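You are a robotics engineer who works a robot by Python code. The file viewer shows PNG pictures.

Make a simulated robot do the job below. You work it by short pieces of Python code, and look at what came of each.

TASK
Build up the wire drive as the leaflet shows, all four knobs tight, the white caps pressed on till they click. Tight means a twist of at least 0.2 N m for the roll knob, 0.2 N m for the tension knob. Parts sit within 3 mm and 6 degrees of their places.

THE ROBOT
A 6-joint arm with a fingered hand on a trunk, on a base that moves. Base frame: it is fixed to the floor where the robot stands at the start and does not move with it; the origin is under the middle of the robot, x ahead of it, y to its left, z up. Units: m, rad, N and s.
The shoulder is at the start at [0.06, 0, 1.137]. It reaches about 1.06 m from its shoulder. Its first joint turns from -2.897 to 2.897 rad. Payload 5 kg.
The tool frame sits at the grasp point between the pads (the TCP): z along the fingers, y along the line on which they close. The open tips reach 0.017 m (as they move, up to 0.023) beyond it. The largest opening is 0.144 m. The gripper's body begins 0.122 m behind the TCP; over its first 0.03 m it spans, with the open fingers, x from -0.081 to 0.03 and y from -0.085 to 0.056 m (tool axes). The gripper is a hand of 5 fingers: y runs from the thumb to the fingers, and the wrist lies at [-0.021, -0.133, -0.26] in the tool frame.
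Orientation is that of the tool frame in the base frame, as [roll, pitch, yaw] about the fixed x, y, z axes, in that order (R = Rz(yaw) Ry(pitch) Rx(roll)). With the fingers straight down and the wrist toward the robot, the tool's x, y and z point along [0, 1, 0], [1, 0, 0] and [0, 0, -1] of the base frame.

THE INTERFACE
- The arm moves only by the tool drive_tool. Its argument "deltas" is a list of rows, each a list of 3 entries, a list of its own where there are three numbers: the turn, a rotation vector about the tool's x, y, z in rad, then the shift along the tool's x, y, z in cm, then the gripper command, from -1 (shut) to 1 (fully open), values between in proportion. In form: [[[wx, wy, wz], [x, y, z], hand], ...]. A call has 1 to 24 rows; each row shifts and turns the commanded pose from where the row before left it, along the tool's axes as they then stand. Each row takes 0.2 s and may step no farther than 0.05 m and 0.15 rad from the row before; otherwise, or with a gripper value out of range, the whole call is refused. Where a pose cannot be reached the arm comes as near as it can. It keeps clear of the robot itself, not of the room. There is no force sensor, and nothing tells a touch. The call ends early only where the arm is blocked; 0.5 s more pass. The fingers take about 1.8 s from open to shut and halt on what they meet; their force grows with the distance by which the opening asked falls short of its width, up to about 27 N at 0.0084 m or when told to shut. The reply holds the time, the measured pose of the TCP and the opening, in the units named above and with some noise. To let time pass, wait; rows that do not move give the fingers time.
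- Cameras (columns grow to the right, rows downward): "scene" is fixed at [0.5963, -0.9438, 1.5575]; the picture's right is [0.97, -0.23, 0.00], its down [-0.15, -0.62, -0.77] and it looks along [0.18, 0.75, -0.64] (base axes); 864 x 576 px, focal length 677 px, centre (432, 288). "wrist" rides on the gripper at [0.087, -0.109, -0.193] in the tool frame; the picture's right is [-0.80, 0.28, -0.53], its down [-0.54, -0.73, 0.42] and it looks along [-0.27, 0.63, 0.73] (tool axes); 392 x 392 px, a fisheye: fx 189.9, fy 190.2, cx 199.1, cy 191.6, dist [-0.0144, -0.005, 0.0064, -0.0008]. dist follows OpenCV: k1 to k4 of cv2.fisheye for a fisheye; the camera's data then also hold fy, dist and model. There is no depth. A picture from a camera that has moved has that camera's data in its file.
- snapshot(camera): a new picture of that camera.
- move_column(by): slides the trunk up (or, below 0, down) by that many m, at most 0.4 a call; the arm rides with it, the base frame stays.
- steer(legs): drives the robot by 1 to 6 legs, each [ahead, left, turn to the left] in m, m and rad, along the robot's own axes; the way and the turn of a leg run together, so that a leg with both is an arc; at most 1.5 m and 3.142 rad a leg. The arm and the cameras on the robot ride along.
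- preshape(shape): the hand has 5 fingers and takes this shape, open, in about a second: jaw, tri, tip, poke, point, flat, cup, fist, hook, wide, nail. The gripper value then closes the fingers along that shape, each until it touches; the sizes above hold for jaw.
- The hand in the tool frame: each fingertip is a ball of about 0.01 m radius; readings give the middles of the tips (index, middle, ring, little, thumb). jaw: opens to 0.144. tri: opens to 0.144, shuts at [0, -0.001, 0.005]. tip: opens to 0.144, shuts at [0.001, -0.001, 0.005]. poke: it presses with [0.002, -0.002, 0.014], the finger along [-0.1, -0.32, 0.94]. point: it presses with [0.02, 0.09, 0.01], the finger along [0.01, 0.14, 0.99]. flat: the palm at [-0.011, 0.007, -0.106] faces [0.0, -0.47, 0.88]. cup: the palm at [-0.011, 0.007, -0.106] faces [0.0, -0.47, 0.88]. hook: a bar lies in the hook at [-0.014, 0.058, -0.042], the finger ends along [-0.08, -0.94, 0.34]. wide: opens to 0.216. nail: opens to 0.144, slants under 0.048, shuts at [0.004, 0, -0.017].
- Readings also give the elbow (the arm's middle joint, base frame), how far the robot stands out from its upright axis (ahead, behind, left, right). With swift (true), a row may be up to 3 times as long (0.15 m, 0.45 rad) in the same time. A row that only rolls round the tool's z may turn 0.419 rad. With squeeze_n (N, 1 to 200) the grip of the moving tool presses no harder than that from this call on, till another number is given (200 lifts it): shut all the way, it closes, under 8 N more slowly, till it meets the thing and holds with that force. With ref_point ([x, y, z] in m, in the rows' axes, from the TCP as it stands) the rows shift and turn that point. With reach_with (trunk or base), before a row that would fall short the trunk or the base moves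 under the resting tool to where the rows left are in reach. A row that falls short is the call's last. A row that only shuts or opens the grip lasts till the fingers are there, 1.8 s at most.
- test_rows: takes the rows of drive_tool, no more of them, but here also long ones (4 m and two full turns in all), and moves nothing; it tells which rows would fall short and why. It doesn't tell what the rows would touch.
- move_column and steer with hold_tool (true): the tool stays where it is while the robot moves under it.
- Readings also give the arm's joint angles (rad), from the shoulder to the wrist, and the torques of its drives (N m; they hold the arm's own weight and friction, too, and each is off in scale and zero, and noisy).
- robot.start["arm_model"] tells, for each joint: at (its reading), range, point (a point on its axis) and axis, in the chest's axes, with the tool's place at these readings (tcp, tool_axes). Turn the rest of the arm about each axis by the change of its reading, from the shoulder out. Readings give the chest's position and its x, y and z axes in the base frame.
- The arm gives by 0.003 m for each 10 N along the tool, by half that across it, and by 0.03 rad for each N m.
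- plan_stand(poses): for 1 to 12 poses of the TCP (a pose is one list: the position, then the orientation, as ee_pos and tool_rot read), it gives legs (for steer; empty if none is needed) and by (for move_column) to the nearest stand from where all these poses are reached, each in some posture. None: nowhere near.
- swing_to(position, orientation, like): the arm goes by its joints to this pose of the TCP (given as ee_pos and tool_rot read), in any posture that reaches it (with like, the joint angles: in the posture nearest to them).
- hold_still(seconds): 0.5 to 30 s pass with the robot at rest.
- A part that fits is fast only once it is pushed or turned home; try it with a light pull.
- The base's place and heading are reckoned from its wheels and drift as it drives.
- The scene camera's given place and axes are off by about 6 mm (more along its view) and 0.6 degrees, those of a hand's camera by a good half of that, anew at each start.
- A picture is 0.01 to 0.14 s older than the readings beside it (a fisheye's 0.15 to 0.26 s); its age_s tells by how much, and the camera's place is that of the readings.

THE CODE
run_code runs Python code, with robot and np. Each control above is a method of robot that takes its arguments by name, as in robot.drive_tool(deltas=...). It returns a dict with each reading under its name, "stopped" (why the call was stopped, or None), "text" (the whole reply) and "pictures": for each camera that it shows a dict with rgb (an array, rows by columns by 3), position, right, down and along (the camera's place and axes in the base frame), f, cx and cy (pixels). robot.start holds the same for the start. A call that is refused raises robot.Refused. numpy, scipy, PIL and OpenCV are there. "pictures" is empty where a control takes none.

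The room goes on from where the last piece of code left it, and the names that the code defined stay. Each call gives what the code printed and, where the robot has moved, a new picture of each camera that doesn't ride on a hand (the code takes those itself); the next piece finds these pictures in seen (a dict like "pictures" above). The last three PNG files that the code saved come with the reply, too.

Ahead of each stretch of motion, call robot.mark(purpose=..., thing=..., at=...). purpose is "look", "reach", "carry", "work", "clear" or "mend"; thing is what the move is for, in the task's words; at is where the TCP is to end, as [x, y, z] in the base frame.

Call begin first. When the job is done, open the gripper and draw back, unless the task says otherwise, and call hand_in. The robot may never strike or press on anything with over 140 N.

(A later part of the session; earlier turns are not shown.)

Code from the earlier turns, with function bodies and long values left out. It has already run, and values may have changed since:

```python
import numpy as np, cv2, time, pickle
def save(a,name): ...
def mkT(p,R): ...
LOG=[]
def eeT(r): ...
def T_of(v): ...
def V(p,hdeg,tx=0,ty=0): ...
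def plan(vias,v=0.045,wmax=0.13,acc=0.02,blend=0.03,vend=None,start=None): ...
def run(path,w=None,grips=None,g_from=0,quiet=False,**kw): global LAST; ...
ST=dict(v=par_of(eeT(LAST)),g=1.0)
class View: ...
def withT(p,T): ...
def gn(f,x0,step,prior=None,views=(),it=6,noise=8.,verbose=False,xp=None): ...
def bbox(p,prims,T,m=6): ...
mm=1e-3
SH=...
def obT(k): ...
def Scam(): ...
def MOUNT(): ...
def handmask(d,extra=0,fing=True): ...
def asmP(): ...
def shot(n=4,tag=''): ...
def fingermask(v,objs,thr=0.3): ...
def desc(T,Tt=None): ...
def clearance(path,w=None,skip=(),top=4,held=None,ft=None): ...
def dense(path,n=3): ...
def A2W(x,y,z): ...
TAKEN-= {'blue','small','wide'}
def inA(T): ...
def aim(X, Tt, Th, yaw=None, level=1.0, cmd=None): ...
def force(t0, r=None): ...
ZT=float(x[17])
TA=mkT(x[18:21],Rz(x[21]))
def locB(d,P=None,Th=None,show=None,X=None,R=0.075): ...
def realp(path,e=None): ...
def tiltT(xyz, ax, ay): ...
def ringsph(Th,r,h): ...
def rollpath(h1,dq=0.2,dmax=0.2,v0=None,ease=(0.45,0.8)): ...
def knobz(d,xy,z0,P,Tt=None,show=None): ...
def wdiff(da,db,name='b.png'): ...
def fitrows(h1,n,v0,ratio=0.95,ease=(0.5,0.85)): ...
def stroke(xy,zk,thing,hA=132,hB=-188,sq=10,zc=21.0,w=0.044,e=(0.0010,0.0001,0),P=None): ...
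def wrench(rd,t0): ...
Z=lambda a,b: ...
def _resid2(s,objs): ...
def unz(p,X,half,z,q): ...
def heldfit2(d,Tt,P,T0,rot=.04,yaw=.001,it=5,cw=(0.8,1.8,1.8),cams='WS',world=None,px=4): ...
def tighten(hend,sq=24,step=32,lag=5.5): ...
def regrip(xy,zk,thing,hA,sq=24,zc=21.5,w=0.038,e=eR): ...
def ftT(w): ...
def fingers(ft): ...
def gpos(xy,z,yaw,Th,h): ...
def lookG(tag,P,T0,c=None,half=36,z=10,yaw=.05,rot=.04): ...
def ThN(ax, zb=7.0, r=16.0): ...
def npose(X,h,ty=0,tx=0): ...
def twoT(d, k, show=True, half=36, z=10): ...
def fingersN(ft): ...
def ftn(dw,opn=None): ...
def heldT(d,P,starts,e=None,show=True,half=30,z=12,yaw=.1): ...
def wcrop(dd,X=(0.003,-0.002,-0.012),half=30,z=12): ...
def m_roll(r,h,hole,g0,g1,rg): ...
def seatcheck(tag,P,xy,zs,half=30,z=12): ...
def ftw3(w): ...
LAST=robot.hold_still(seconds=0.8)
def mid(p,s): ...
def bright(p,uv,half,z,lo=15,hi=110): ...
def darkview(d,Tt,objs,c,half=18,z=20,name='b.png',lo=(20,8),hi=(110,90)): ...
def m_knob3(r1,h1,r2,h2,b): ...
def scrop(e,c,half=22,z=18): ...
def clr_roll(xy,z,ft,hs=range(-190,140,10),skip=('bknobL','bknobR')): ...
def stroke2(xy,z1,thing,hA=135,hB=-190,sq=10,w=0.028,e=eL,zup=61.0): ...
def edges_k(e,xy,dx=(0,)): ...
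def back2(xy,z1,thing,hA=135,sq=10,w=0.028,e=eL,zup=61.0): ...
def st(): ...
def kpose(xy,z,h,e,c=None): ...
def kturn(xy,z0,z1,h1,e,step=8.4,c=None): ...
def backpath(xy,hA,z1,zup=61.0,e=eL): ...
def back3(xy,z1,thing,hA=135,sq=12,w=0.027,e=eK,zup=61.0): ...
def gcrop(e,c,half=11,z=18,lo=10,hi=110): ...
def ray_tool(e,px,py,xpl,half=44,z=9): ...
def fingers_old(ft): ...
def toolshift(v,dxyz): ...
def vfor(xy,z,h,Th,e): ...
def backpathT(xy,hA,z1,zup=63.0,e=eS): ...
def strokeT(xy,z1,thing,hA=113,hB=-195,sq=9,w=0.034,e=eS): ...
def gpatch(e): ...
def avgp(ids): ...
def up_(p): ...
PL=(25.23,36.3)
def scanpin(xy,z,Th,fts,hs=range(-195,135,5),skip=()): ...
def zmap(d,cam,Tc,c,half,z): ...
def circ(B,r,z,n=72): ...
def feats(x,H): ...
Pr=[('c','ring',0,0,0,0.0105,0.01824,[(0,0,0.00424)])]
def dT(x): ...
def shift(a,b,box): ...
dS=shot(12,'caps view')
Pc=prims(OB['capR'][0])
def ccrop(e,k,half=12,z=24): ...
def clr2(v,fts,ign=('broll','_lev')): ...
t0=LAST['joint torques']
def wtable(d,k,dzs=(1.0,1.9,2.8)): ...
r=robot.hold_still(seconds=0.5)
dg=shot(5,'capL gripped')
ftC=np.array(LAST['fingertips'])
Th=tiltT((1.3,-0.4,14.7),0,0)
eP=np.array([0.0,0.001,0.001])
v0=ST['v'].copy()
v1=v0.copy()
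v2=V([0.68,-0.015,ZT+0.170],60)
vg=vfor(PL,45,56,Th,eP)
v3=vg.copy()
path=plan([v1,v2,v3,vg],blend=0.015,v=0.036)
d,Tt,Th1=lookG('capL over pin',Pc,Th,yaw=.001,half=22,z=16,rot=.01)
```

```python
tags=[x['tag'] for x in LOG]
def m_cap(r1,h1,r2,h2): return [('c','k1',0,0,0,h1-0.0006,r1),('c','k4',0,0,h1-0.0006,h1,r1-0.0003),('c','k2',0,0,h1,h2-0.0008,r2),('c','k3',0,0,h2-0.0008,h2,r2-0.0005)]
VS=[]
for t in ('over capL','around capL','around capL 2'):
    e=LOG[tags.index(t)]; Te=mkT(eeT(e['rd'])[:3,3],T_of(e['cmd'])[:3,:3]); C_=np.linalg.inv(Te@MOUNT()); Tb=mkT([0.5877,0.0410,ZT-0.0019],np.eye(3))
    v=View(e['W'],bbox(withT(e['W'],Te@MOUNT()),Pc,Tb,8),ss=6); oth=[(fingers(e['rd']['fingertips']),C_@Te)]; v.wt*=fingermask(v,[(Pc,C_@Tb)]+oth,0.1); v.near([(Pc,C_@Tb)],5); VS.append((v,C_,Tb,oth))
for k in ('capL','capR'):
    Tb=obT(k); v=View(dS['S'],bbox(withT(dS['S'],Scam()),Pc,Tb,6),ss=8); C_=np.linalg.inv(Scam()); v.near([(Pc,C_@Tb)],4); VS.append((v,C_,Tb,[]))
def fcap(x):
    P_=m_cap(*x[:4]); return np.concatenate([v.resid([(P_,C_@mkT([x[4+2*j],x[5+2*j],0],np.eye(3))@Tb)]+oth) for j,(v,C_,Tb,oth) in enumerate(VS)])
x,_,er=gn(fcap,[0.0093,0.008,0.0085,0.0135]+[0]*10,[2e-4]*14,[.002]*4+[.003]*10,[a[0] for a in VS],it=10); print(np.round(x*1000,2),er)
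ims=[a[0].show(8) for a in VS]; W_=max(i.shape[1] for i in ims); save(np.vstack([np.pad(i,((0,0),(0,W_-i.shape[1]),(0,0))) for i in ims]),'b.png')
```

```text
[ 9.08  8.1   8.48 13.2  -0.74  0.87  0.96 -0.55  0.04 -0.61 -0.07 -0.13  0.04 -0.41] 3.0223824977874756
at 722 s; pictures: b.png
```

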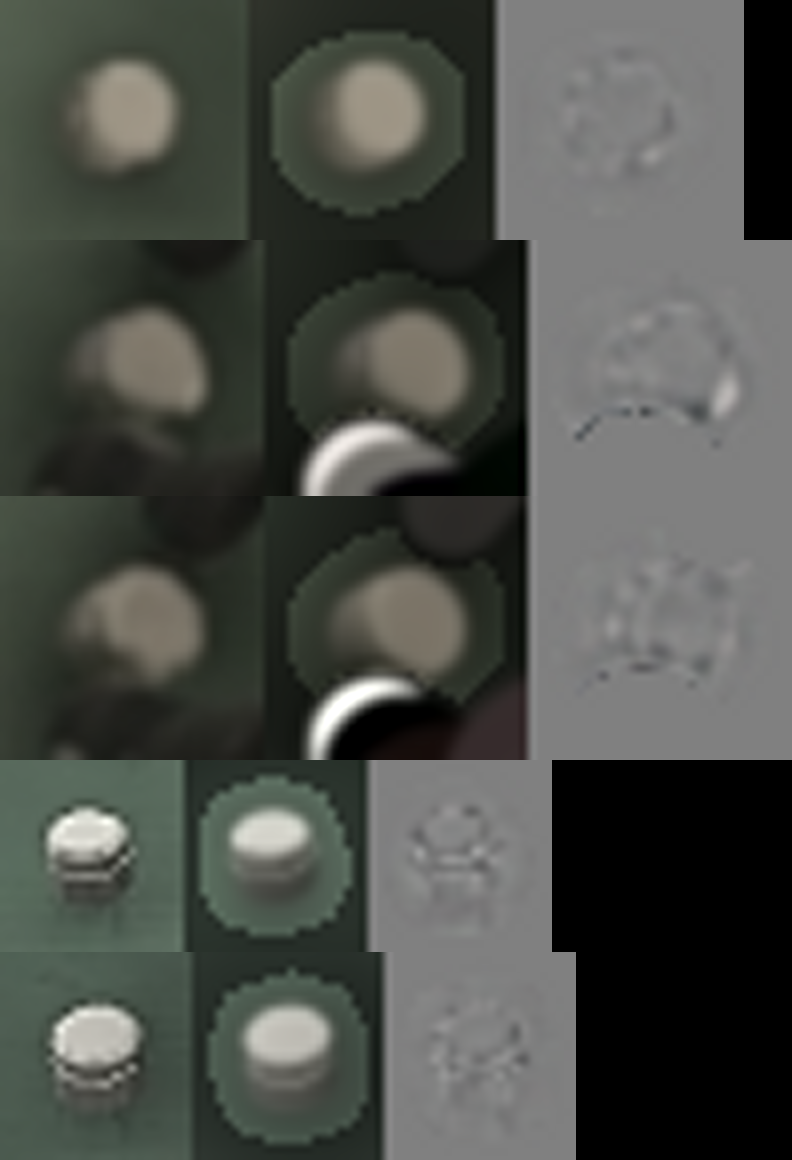

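```python
Pc=m_cap(*x[:4]); SH['cap']=(m_cap,list(x[:4]))
def wfix(e,z,Tt_=None,T0=(1.3,0.0),world=True,fm=0.0):
    C_=np.linalg.inv(MOUNT()); T_=tiltT((T0[0],T0[1],z),0,0); F_=fingers(e['rd']['fingertips'])
    oth=[(F_,C_)]+([(asmP(),C_@np.linalg.inv(Tt_)@TA)] if Tt_ is not None else [])
    v=View(e['W'],bbox(withT(e['W'],MOUNT()),Pc,T_,8),ss=6,mask=handmask(e,fing=False)); v.wt*=fingermask(v,[(Pc,C_@T_)]+oth,fm); v.near([(Pc,C_@T_)],4)
    q,_,er=gn(lambda q:v.resid([(Pc,C_@mkT([q[0],q[1],0],np.eye(3))@T_)]+oth),[0,0],[2e-4]*2,[.003]*2,[v],it=8); return np.round(np.array(T0)+q*1000,2),v
sh=[]
for t in ('around capL 2','capL gripped','capL lifted','capL over pin'):
    e=LOG[tags.index(t)]; q,v=wfix(e,14.7,Tt if t=='capL over pin' else None); print(t,q); sh.append(v.show(8))
T2,dz_,er,vs=heldfit2(d,Tt,Pc,Th,yaw=.001,rot=.002); print(desc(T2),round(dz_,2),inA(Tt@T2))
W_=max(i.shape[1] for i in sh); save(np.vstack([np.pad(i,((0,0),(0,W_-i.shape[1]),(0,0))) for i in sh]),'b.png')
Tq=tiltT((q[0],q[1],14.7),0,0); print(inA(Tt@Tq))
darkview(d,Tt,[(Pc,Tt@Tq)],(Tt@Th)[:3,3]+[0,0,0.005],half=14,z=26,name='c.png',lo=(20,10),hi=(220,220))
```

```text
around capL 2 [1.3 0. ]
capL gripped [1.3 0. ]
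capL lifted [1.3 0. ]
capL over pin [1.3 0. ]
tool xyz [ 1.27  1.01 14.9 ] tilt(axis in tool x,y) [0. 0.] yaw -0.0 -0.07 asm xyz [26.73 36.27 44.43] tilt [-0.01  0.09] yaw 46.39
asm xyz [26.01 35.55 44.63] tilt [-0.01  0.08] yaw 46.39
at 722 s; pictures: b.png, c.png
```

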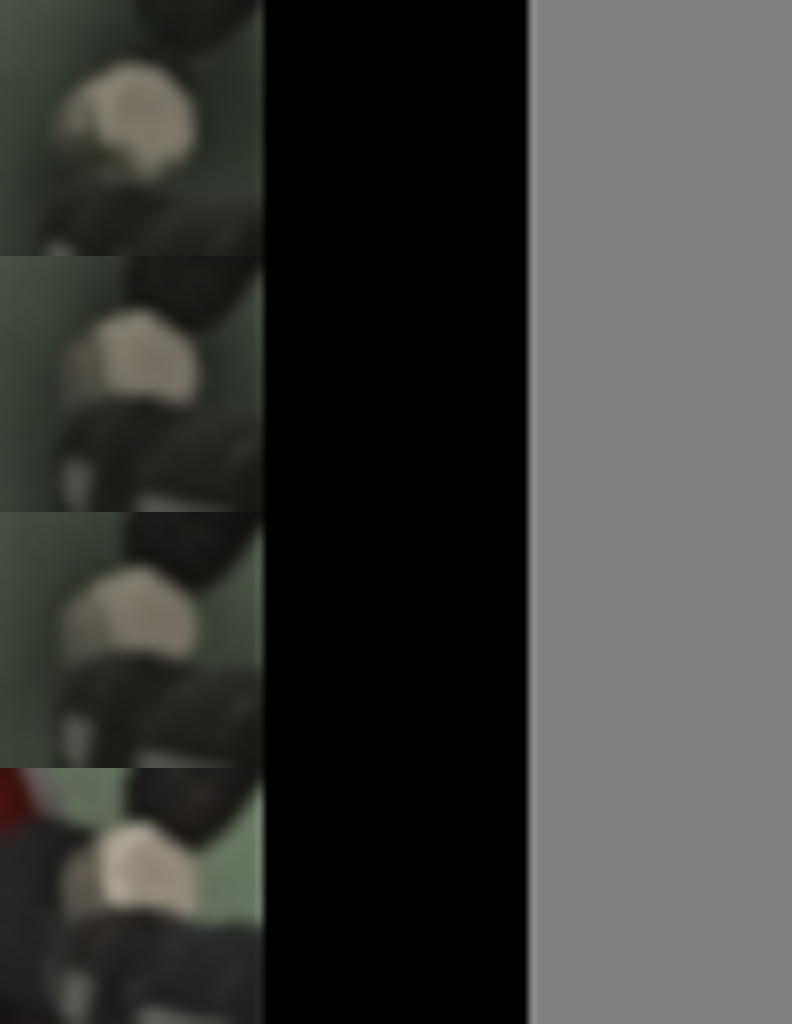

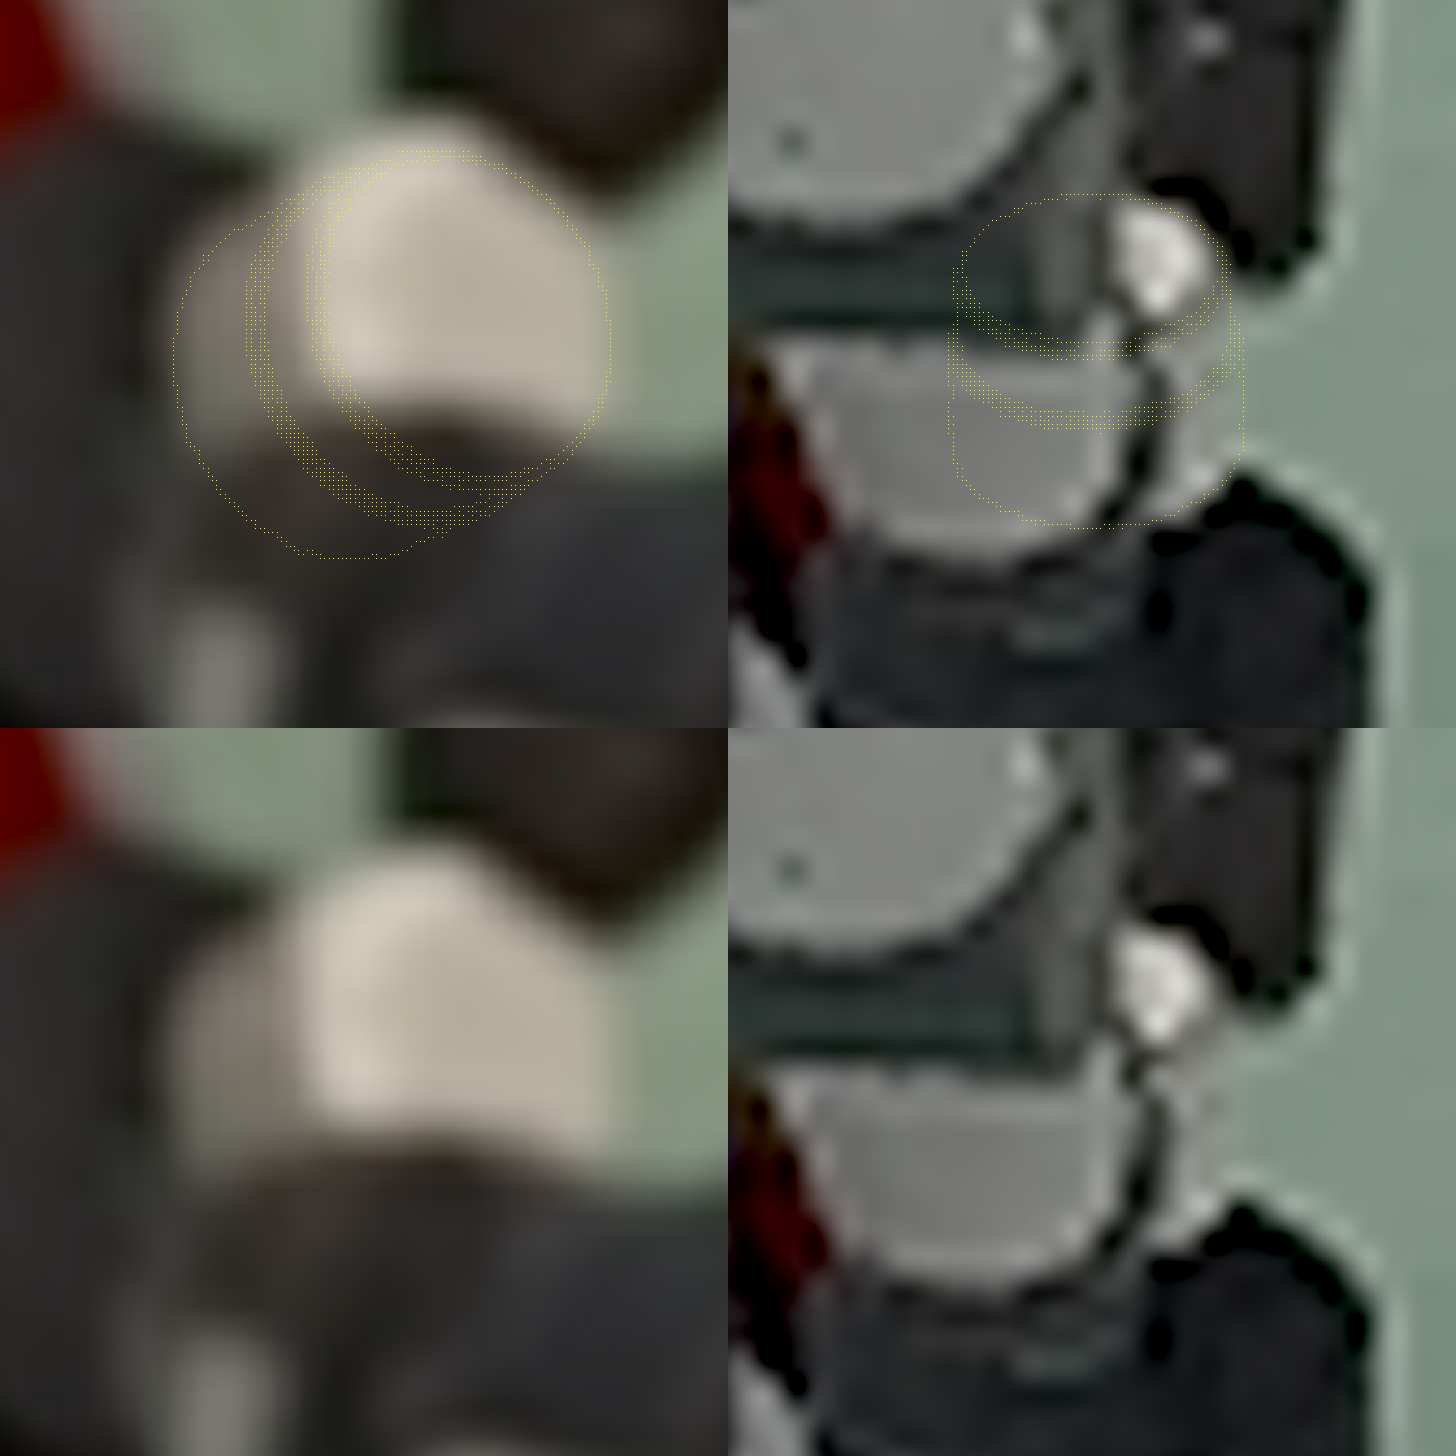

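```python
Th=tiltT((1.35,0.85,14.8),0,0); v0=ST['v'].copy(); vg=aim(A2W(PL[0],PL[1],40.6),Tt,Th,level=0); print(np.round((vg-v0)*1000,1))
run([v0+(vg-v0)*0.6,vg],w=0,squeeze_n=9); t1=LAST['joint torques']
d=shot(7,'capL at pin'); Tt=locB(d,Pc,Th); T2,dz_,er,vs=heldfit2(d,Tt,Pc,Th,yaw=.001,rot=.002); print(desc(T2),round(dz_,2),inA(Tt@T2),inA(Tt@Th))
darkview(d,Tt,[(Pc,Tt@Th),(Pr,TA@mkT([PL[0]*mm,PL[1]*mm,0.0206],np.eye(3)))],(Tt@Th)[:3,3]+[0,0,0.002],half=18,z=20,name='c.png',lo=(20,10),hi=(200,200))
```

```text
[-1.3 -0.1 -3.9 -0.   0.   0. ]
t=722.3 pos=[ 0.7505 -0.0574  0.9274] h=56.3 tilt=(0.15,-0.11) err_mm=[-0.2  1.  -0. ] err_h=0.33 w=0.0168 idx=[0.001  0.0162 0.0049] th=[ 0.0002 -0.0171  0.0041] stop=None
vs cmd (mm,mrad): vis [ 0.1  0.8  0.4  8.5  0.9 -2.7] ee [-0.2  1.  -0.   5.8  2.6 -2. ] cam [-0.9  1.1  1.5  6.   2.3 -2.2]
inner shift [0.08 0.04] tool moves by [-0.07  0.05 -0.03] n 5114
tool xyz [ 2.03  0.33 13.98] tilt(axis in tool x,y) [0. 0.] yaw -0.0 0.47 asm xyz [23.93 37.23 41.17] tilt [-0.08  0.15] yaw 46.43 asm xyz [24.78 37.13 40.35] tilt [-0.08  0.14] yaw 46.43
at 722 s; pictures: scene, c.png
```

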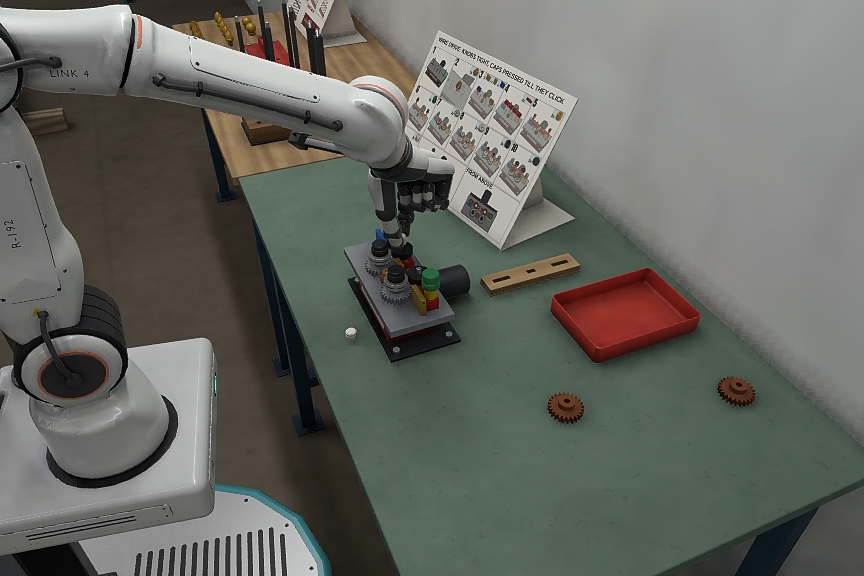

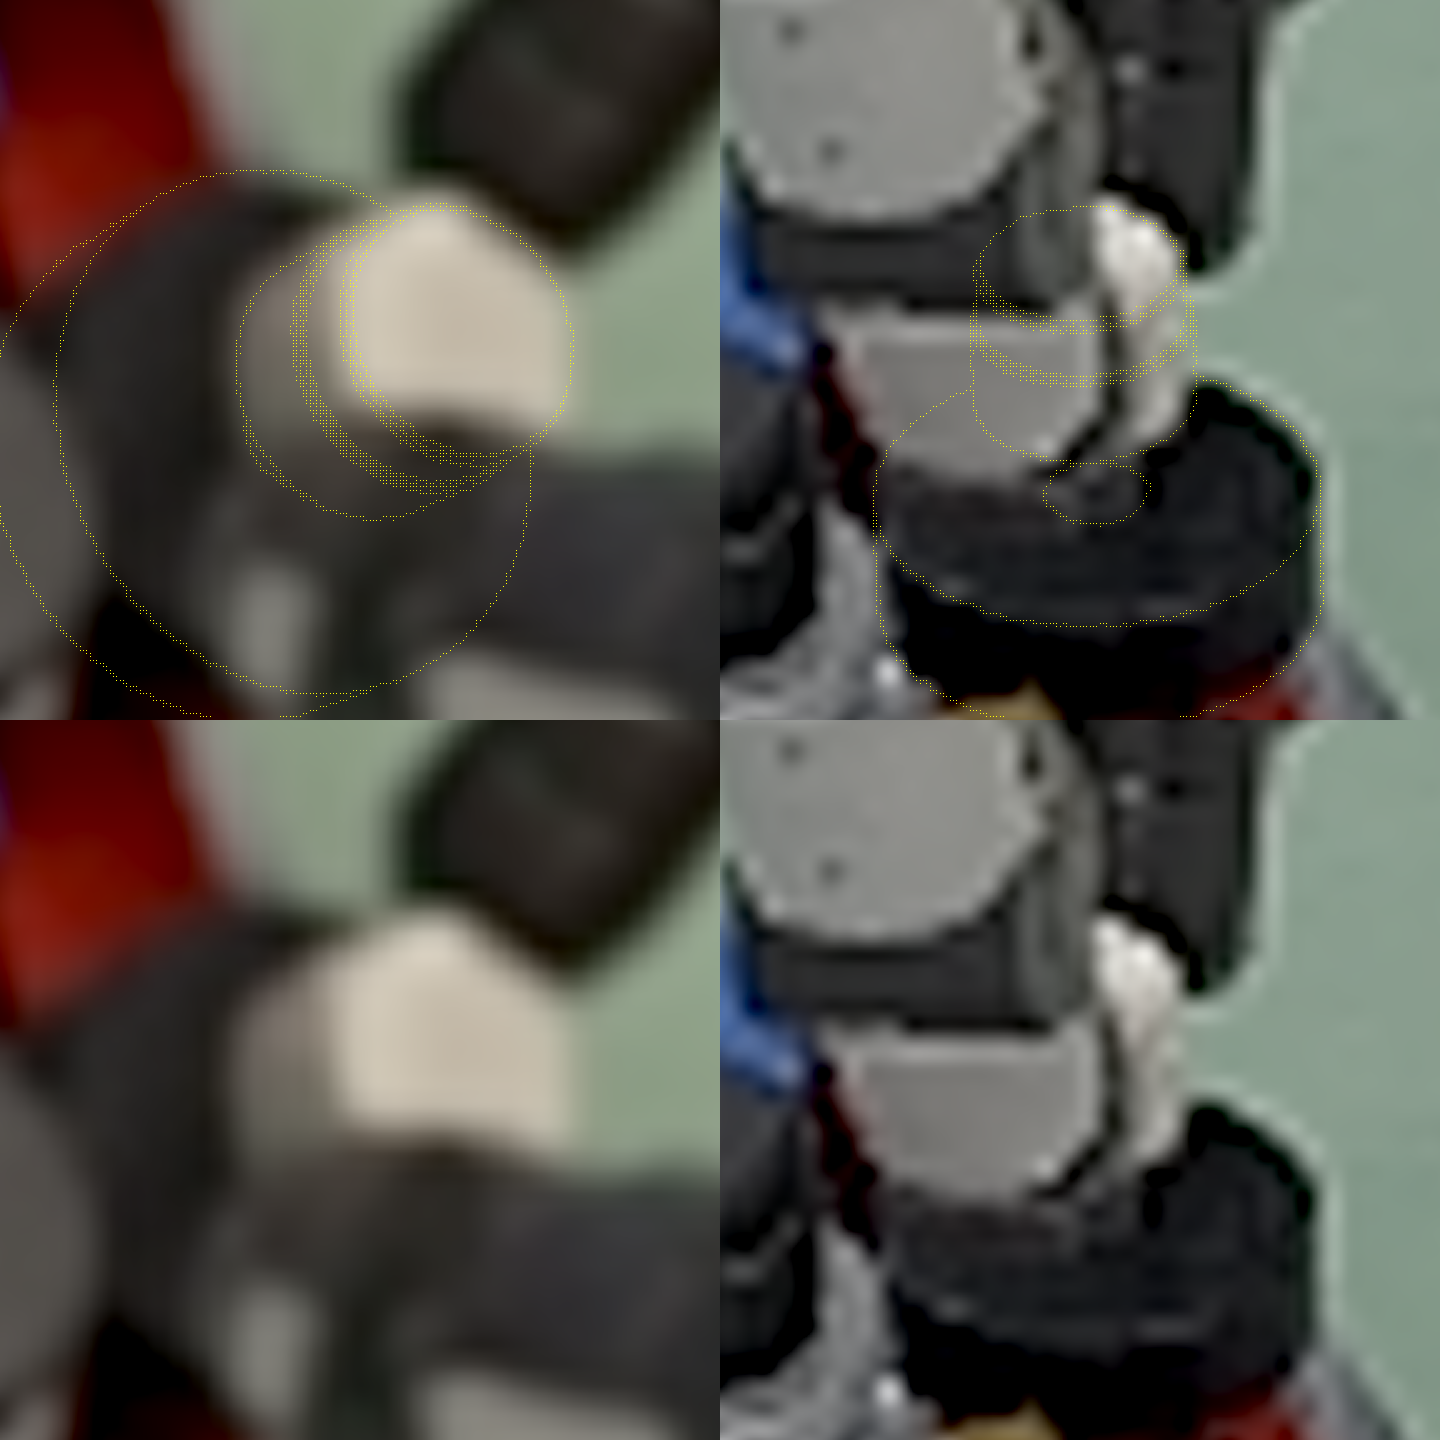

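```python
Th=tiltT((1.65,0.6,14.45),0,0); v0=ST['v'].copy(); v1=v0.copy(); v1[:3]+=TA[:3,:3]@np.array([0.95,-0.95,-0.9])*mm
run([v1],w=0,squeeze_n=9); t1=LAST['joint torques']
d=shot(7,'capL at pin 2'); Tt=locB(d,Pc,Th); T2,dz_,er,vs=heldfit2(d,Tt,Pc,Th,yaw=.001,rot=.002); print(desc(T2),round(dz_,2),inA(Tt@T2),inA(Tt@Th))
```

```text
t=723.0 pos=[ 0.7523 -0.0583  0.9278] h=56.3 tilt=(0.03,-0.11) err_mm=[0.5 0.8 1.3] err_h=0.33 w=0.0151 idx=[0.001  0.0162 0.0049] th=[ 0.0012 -0.0173  0.0041] stop=None
vs cmd (mm,mrad): vis [-0.6  1.5  0.   8.6 -0.3 -3.7] ee [ 0.5  0.8  1.3  5.8  0.6 -2. ] cam [-1.2  0.3  1.8  7.5  0.7 -4.7]
inner shift [ 0.11 -0.01] tool moves by [-0.1   0.01 -0.06] n 5133
tool xyz [ 1.87  1.09 14.62] tilt(axis in tool x,y) [ 0. -0.] yaw 0.0 0.85 asm xyz [24.88 37.54 39.23] tilt [-0.2   0.15] yaw 46.44 asm xyz [24.7  37.03 39.4 ] tilt [-0.16  0.13] yaw 46.44
at 723 s; pictures: scene
```

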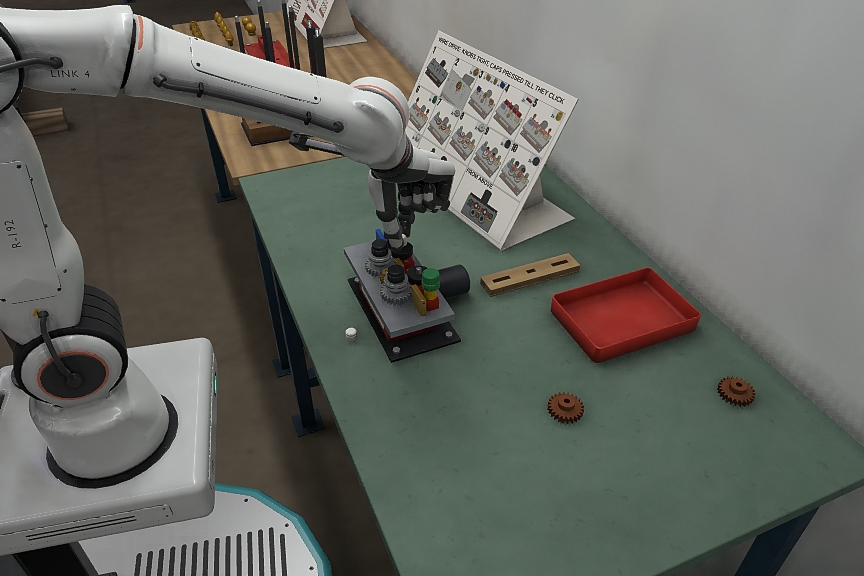

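```python
v0=ST['v'].copy(); v1=v0.copy(); v1[:3]+=TA[:3,:3]@np.array([0.3,-0.8,-0.1])*mm
pp=[v1]
for z in (1.0,2.2,3.4,4.6): x=v1.copy(); x[2]-=z*mm; pp.append(x)
run(pp,w=0,squeeze_n=9); st(); print('F',force(t1))
def caplook(tag,xy,rot=.03):
    d=shot(7,tag); Tt=locB(d,Pc,Th); T2,dz_,er,vs=heldfit2(d,Tt,Pc,Th,yaw=.001,rot=rot); print(desc(T2),round(dz_,2),'|',inA(Tt@T2),'| rigid',inA(Tt@Th))
    darkview(d,Tt,[(Pc,Tt@T2),(Pr,TA@mkT([xy[0]*mm,xy[1]*mm,0.0206],np.eye(3)))],A2W(xy[0],xy[1],38),half=18,z=20,name='c.png',lo=(20,10),hi=(200,200)); return d,Tt,T2
d,Tt,T2=caplook('capL on pin',PL)
```

```text
t=724.1 pos=[ 0.7522 -0.0592  0.9224] h=56.3 tilt=(0.03,-0.11) err_mm=[-0.1  0.7  0.6] err_h=0.33 w=0.0148 idx=[0.001  0.0162 0.0049] th=[ 0.0012 -0.0173  0.0041] stop=None
    [  1.   16.2   4.9 -11.9  -3.3 -82.2   1.2 -17.3   4.1] [-2.48, -18.18, -0.17, -13.38, 1.29, -0.1, 0.25]
F [ 0.3  0.8 -0.6]
vs cmd (mm,mrad): vis [ 0.6  1.   1.   7.9  1.1 -3.8] ee [-0.1  0.7  0.6  5.8  0.6 -2. ] cam [-1.2  1.7  1.4  7.3  0.7 -2.9]
inner shift [ 0.06 -0.  ] tool moves by [-0.05  0.01 -0.03] n 5234
tool xyz [ 2.63  0.62 14.61] tilt(axis in tool x,y) [1.5 0.6] yaw -0.0 0.84 | asm xyz [25.44 36.21 35.51] tilt [-0.76  1.63] yaw 46.39 | rigid asm xyz [26.14 35.52 35.68] tilt [-0.11  0.2 ] yaw 46.40
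at 724 s; pictures: scene, c.png
```

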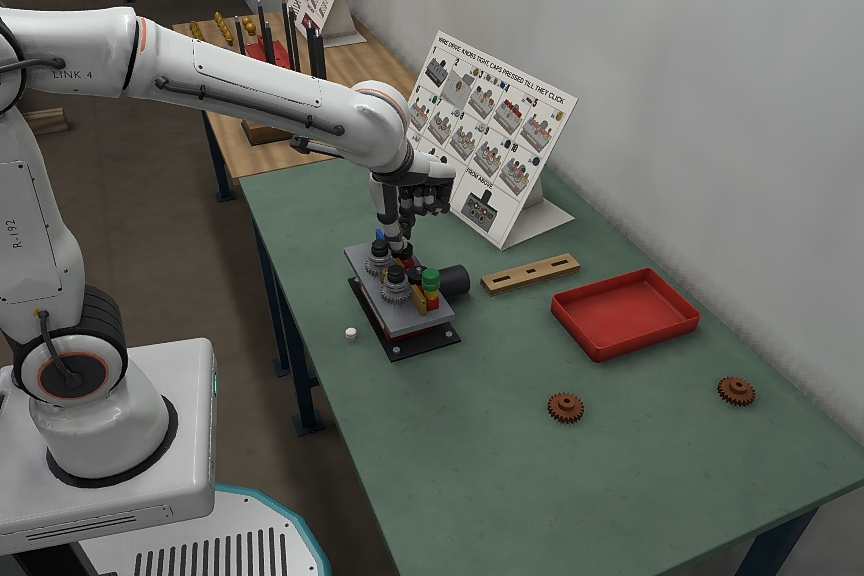

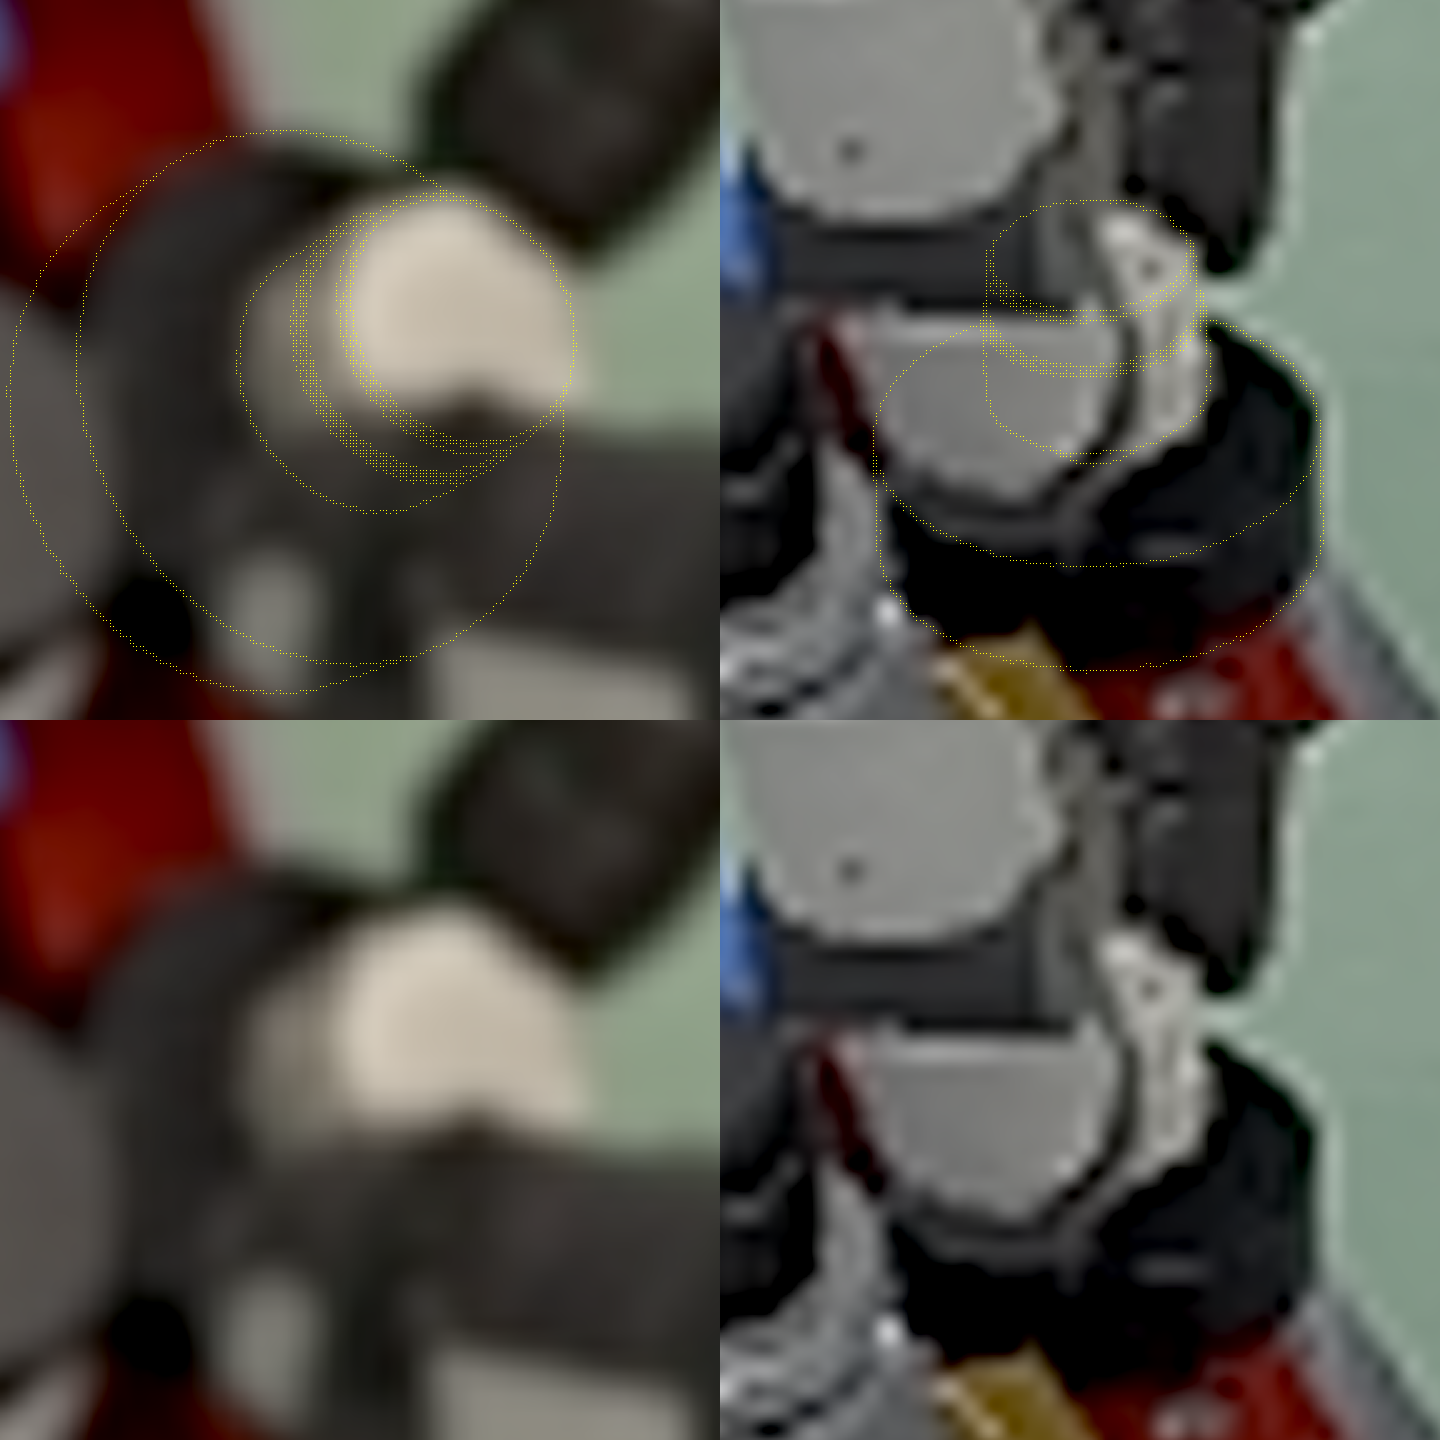

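```python
vN=ST['v'].copy(); zN=35.55   # command at which the cap's base is at zN
def dn(z): x=vN.copy(); x[2]-=z*mm; return x
robot.mark(purpose='work',thing='white cap',at=dn(4.2)[:3].tolist())
run([dn(z) for z in (0.8,2,3.4,4.8,6.0)],w=0,squeeze_n=20); st(); print('F',force(t1))
d,Tt,T2=caplook('capL press 1',PL)
```

```text
t=725.4 pos=[ 0.7527 -0.0588  0.9202] h=56.2 tilt=(0.09,-0.17) err_mm=[0.4 1.1 4.4] err_h=0.22 w=0.0151 idx=[0.0016 0.0167 0.0047] th=[ 0.0009 -0.0151  0.003 ] stop=None
    [  1.6  16.7   4.7 -11.4  -4.1 -83.3   0.9 -15.1   3. ] [-1.47, -14.59, -0.19, -10.83, 0.35, -0.32, 0.11]
F [0.3 2.5 5.5]
vs cmd (mm,mrad): vis [-0.1  0.6  4.   7.5 -0.5 -4.8] ee [ 0.4  1.1  4.4  3.8  1.6 -3. ] cam [-0.8  2.5  5.3  6.4 -1.  -4.5]
inner shift [ 0.1  -0.16] tool moves by [-0.1  -0.14 -0.09] n 5260
tool xyz [ 1.8   1.48 13.97] tilt(axis in tool x,y) [ 2.1 -1.2] yaw 0.0 0.07 | asm xyz [25.84 35.76 33.06] tilt [-2.55  0.8 ] yaw 46.40 | rigid asm xyz [25.35 35.02 32.58] tilt [-0.22  0.17] yaw 46.37
at 725 s; pictures: scene, c.png
```

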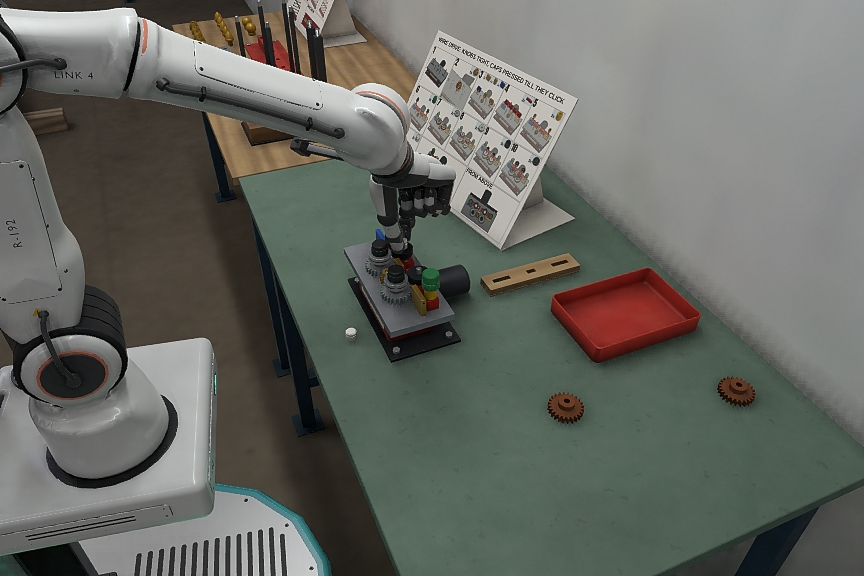

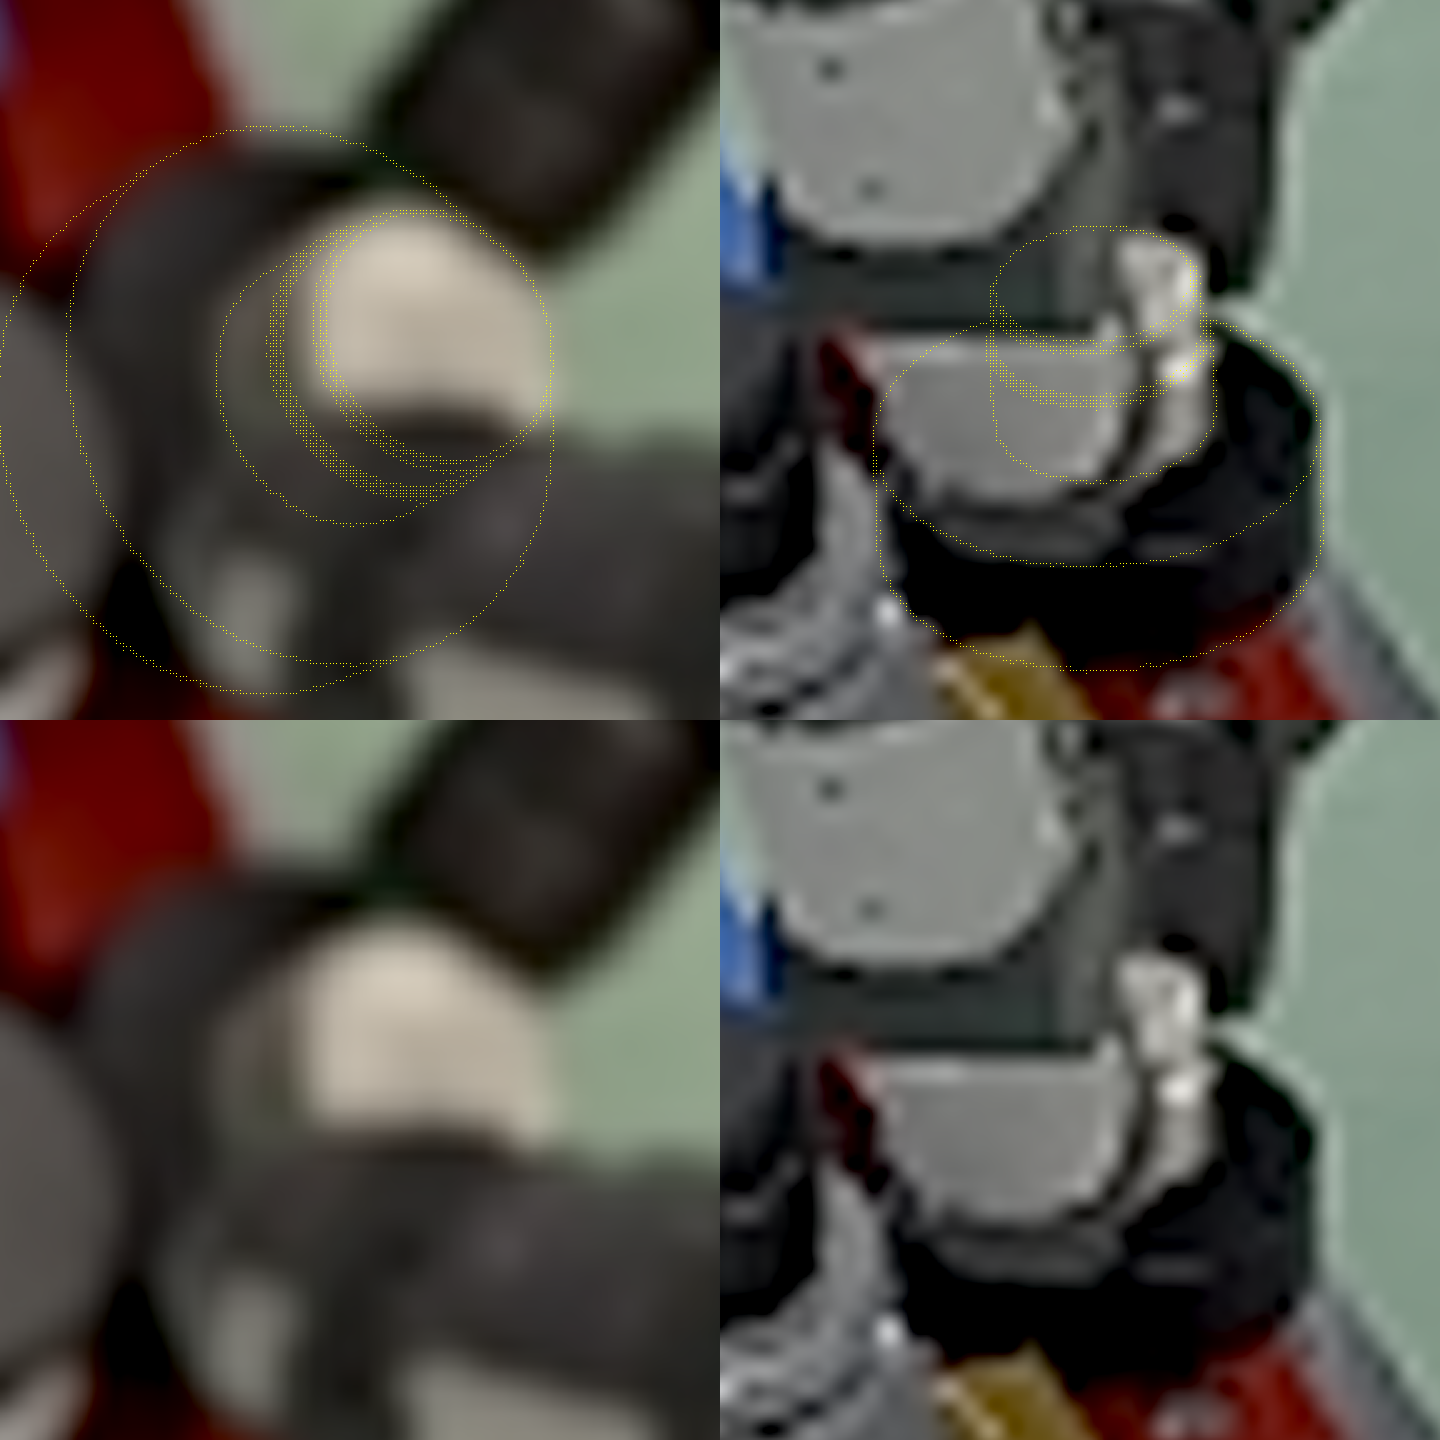

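```python
run([dn(z) for z in (7.3,8.8,10.2,11.2)],w=0,squeeze_n=25); st(); print('F',force(t1))
d,Tt,T2=caplook('capL press 2',PL)
```

```text
t=726.4 pos=[ 0.753  -0.0588  0.9194] h=56.3 tilt=(-0.21,-0.29) err_mm=[0.7 1.1 8.8] err_h=0.28 w=0.0149 idx=[0.0006 0.0153 0.0054] th=[ 0.0009 -0.0151  0.003 ] stop=None
    [  0.6  15.3   5.4 -12.4  -3.4 -83.6   0.9 -15.1   3. ] [-1.52, -10.62, -0.26, -7.55, -0.12, -0.77, -0.03]
F [-2.2  0.9 14.4]
vs cmd (mm,mrad): vis [ 0.   1.   8.   7.7 -3.5 -4.8] ee [ 0.7  1.1  8.8  4.8 -3.6 -5. ] cam [-1.   0.6  8.6  6.3 -3.1 -6. ]
inner shift [ 0.11 -0.12] tool moves by [-0.1  -0.09 -0.08] n 5285
tool xyz [ 2.32  1.17 13.09] tilt(axis in tool x,y) [-0.3 -0.5] yaw -0.0 0.17 | asm xyz [25.46 36.35 32.76] tilt [-0.51 -0.51] yaw 46.39 | rigid asm xyz [25.56 35.48 31.4 ] tilt [-0.34  0.04] yaw 46.39
at 726 s; pictures: scene, c.png
```

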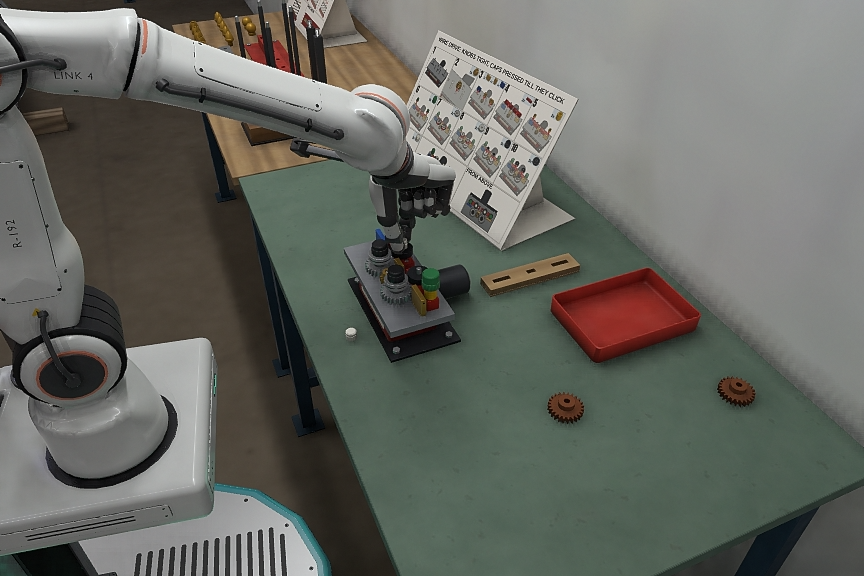

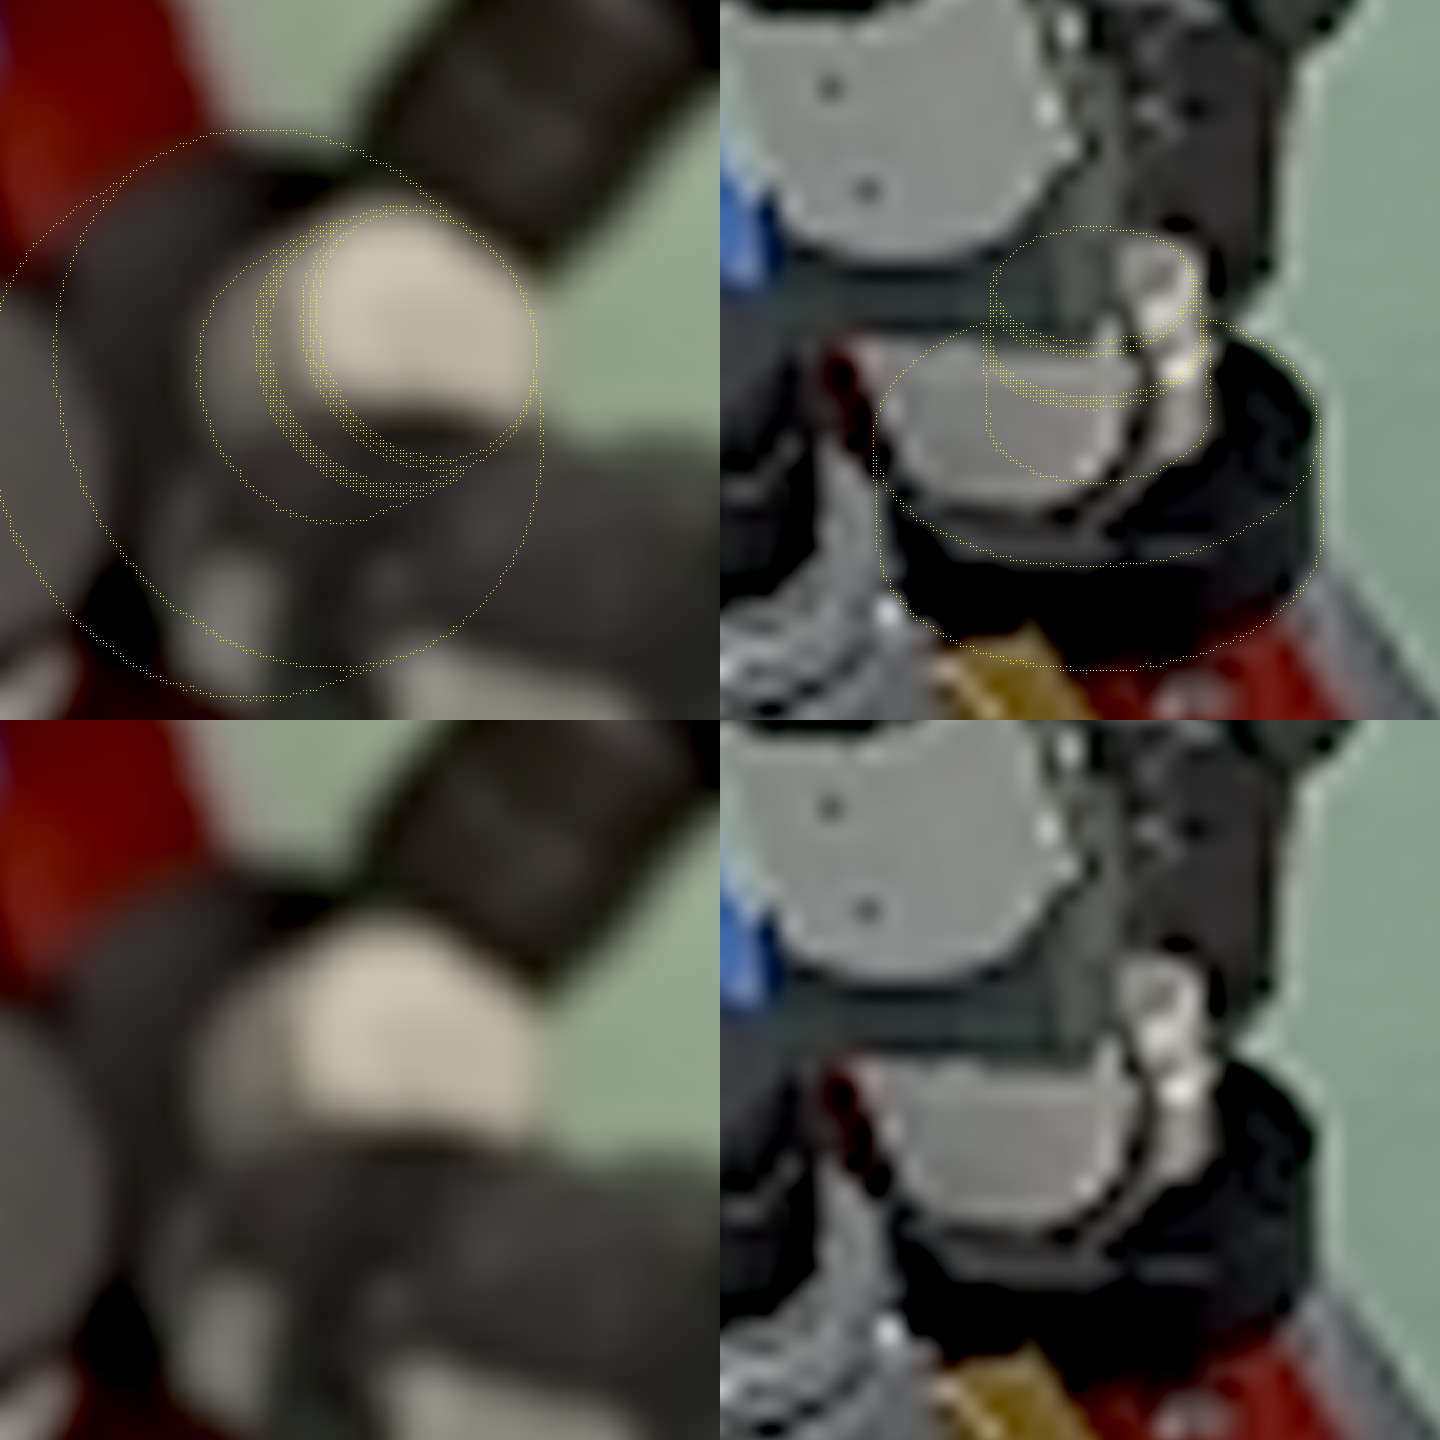

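```python
run([dn(z) for z in (12.5,14,15.5,16.5)],w=0,squeeze_n=27); st(); print('F',force(t1))
d,Tt,T2=caplook('capL press 3',PL); print('TCP z',(np.linalg.inv(TA)@Tt)[2,3]*1000)
save(np.hstack([scrop(e,A2W(PL[0],PL[1],38),half=12,z=20) for e in LOG[-3:]]),'b.png')
```

```text
t=727.4 pos=[ 0.7524 -0.0593  0.9174] h=55.8 tilt=(-0.89,0.06) err_mm=[ 0.1  0.6 12.1] err_h=-0.24 w=0.0140 idx=[0.0101 0.0129 0.0056] th=[-0.0021 -0.0148  0.0028] stop=None
    [ 10.1  12.9   5.6 -12.5  -3.3 -83.3  -2.1 -14.8   2.8] [-2.68, -7.3, -0.29, -5.21, -0.57, -0.94, -0.21]
F [-3.5 -0.8 21.6]
vs cmd (mm,mrad): vis [  1.7   0.1  11.7 -10.1  -5.7   4. ] ee [  0.1   0.6  12.1  -4.2 -15.6   1. ] cam [ -1.1   1.   13.1  -2.1 -15.    3. ]
inner shift [-0.1 -0.1] tool moves by [ 0.07 -0.11  0.02] n 5351
tool xyz [ 3.75  1.04 12.5 ] tilt(axis in tool x,y) [-2.6  1.4] yaw 0.0 0.34 | asm xyz [26.05 36.22 31.94] tilt [ 2.78 -1.27] yaw 45.40 | rigid asm xyz [27.24 34.45 29.98] tilt [-0.07 -0.4 ] yaw 45.37
TCP z 44.419853255148965
at 727 s; pictures: scene, c.png, b.png
```

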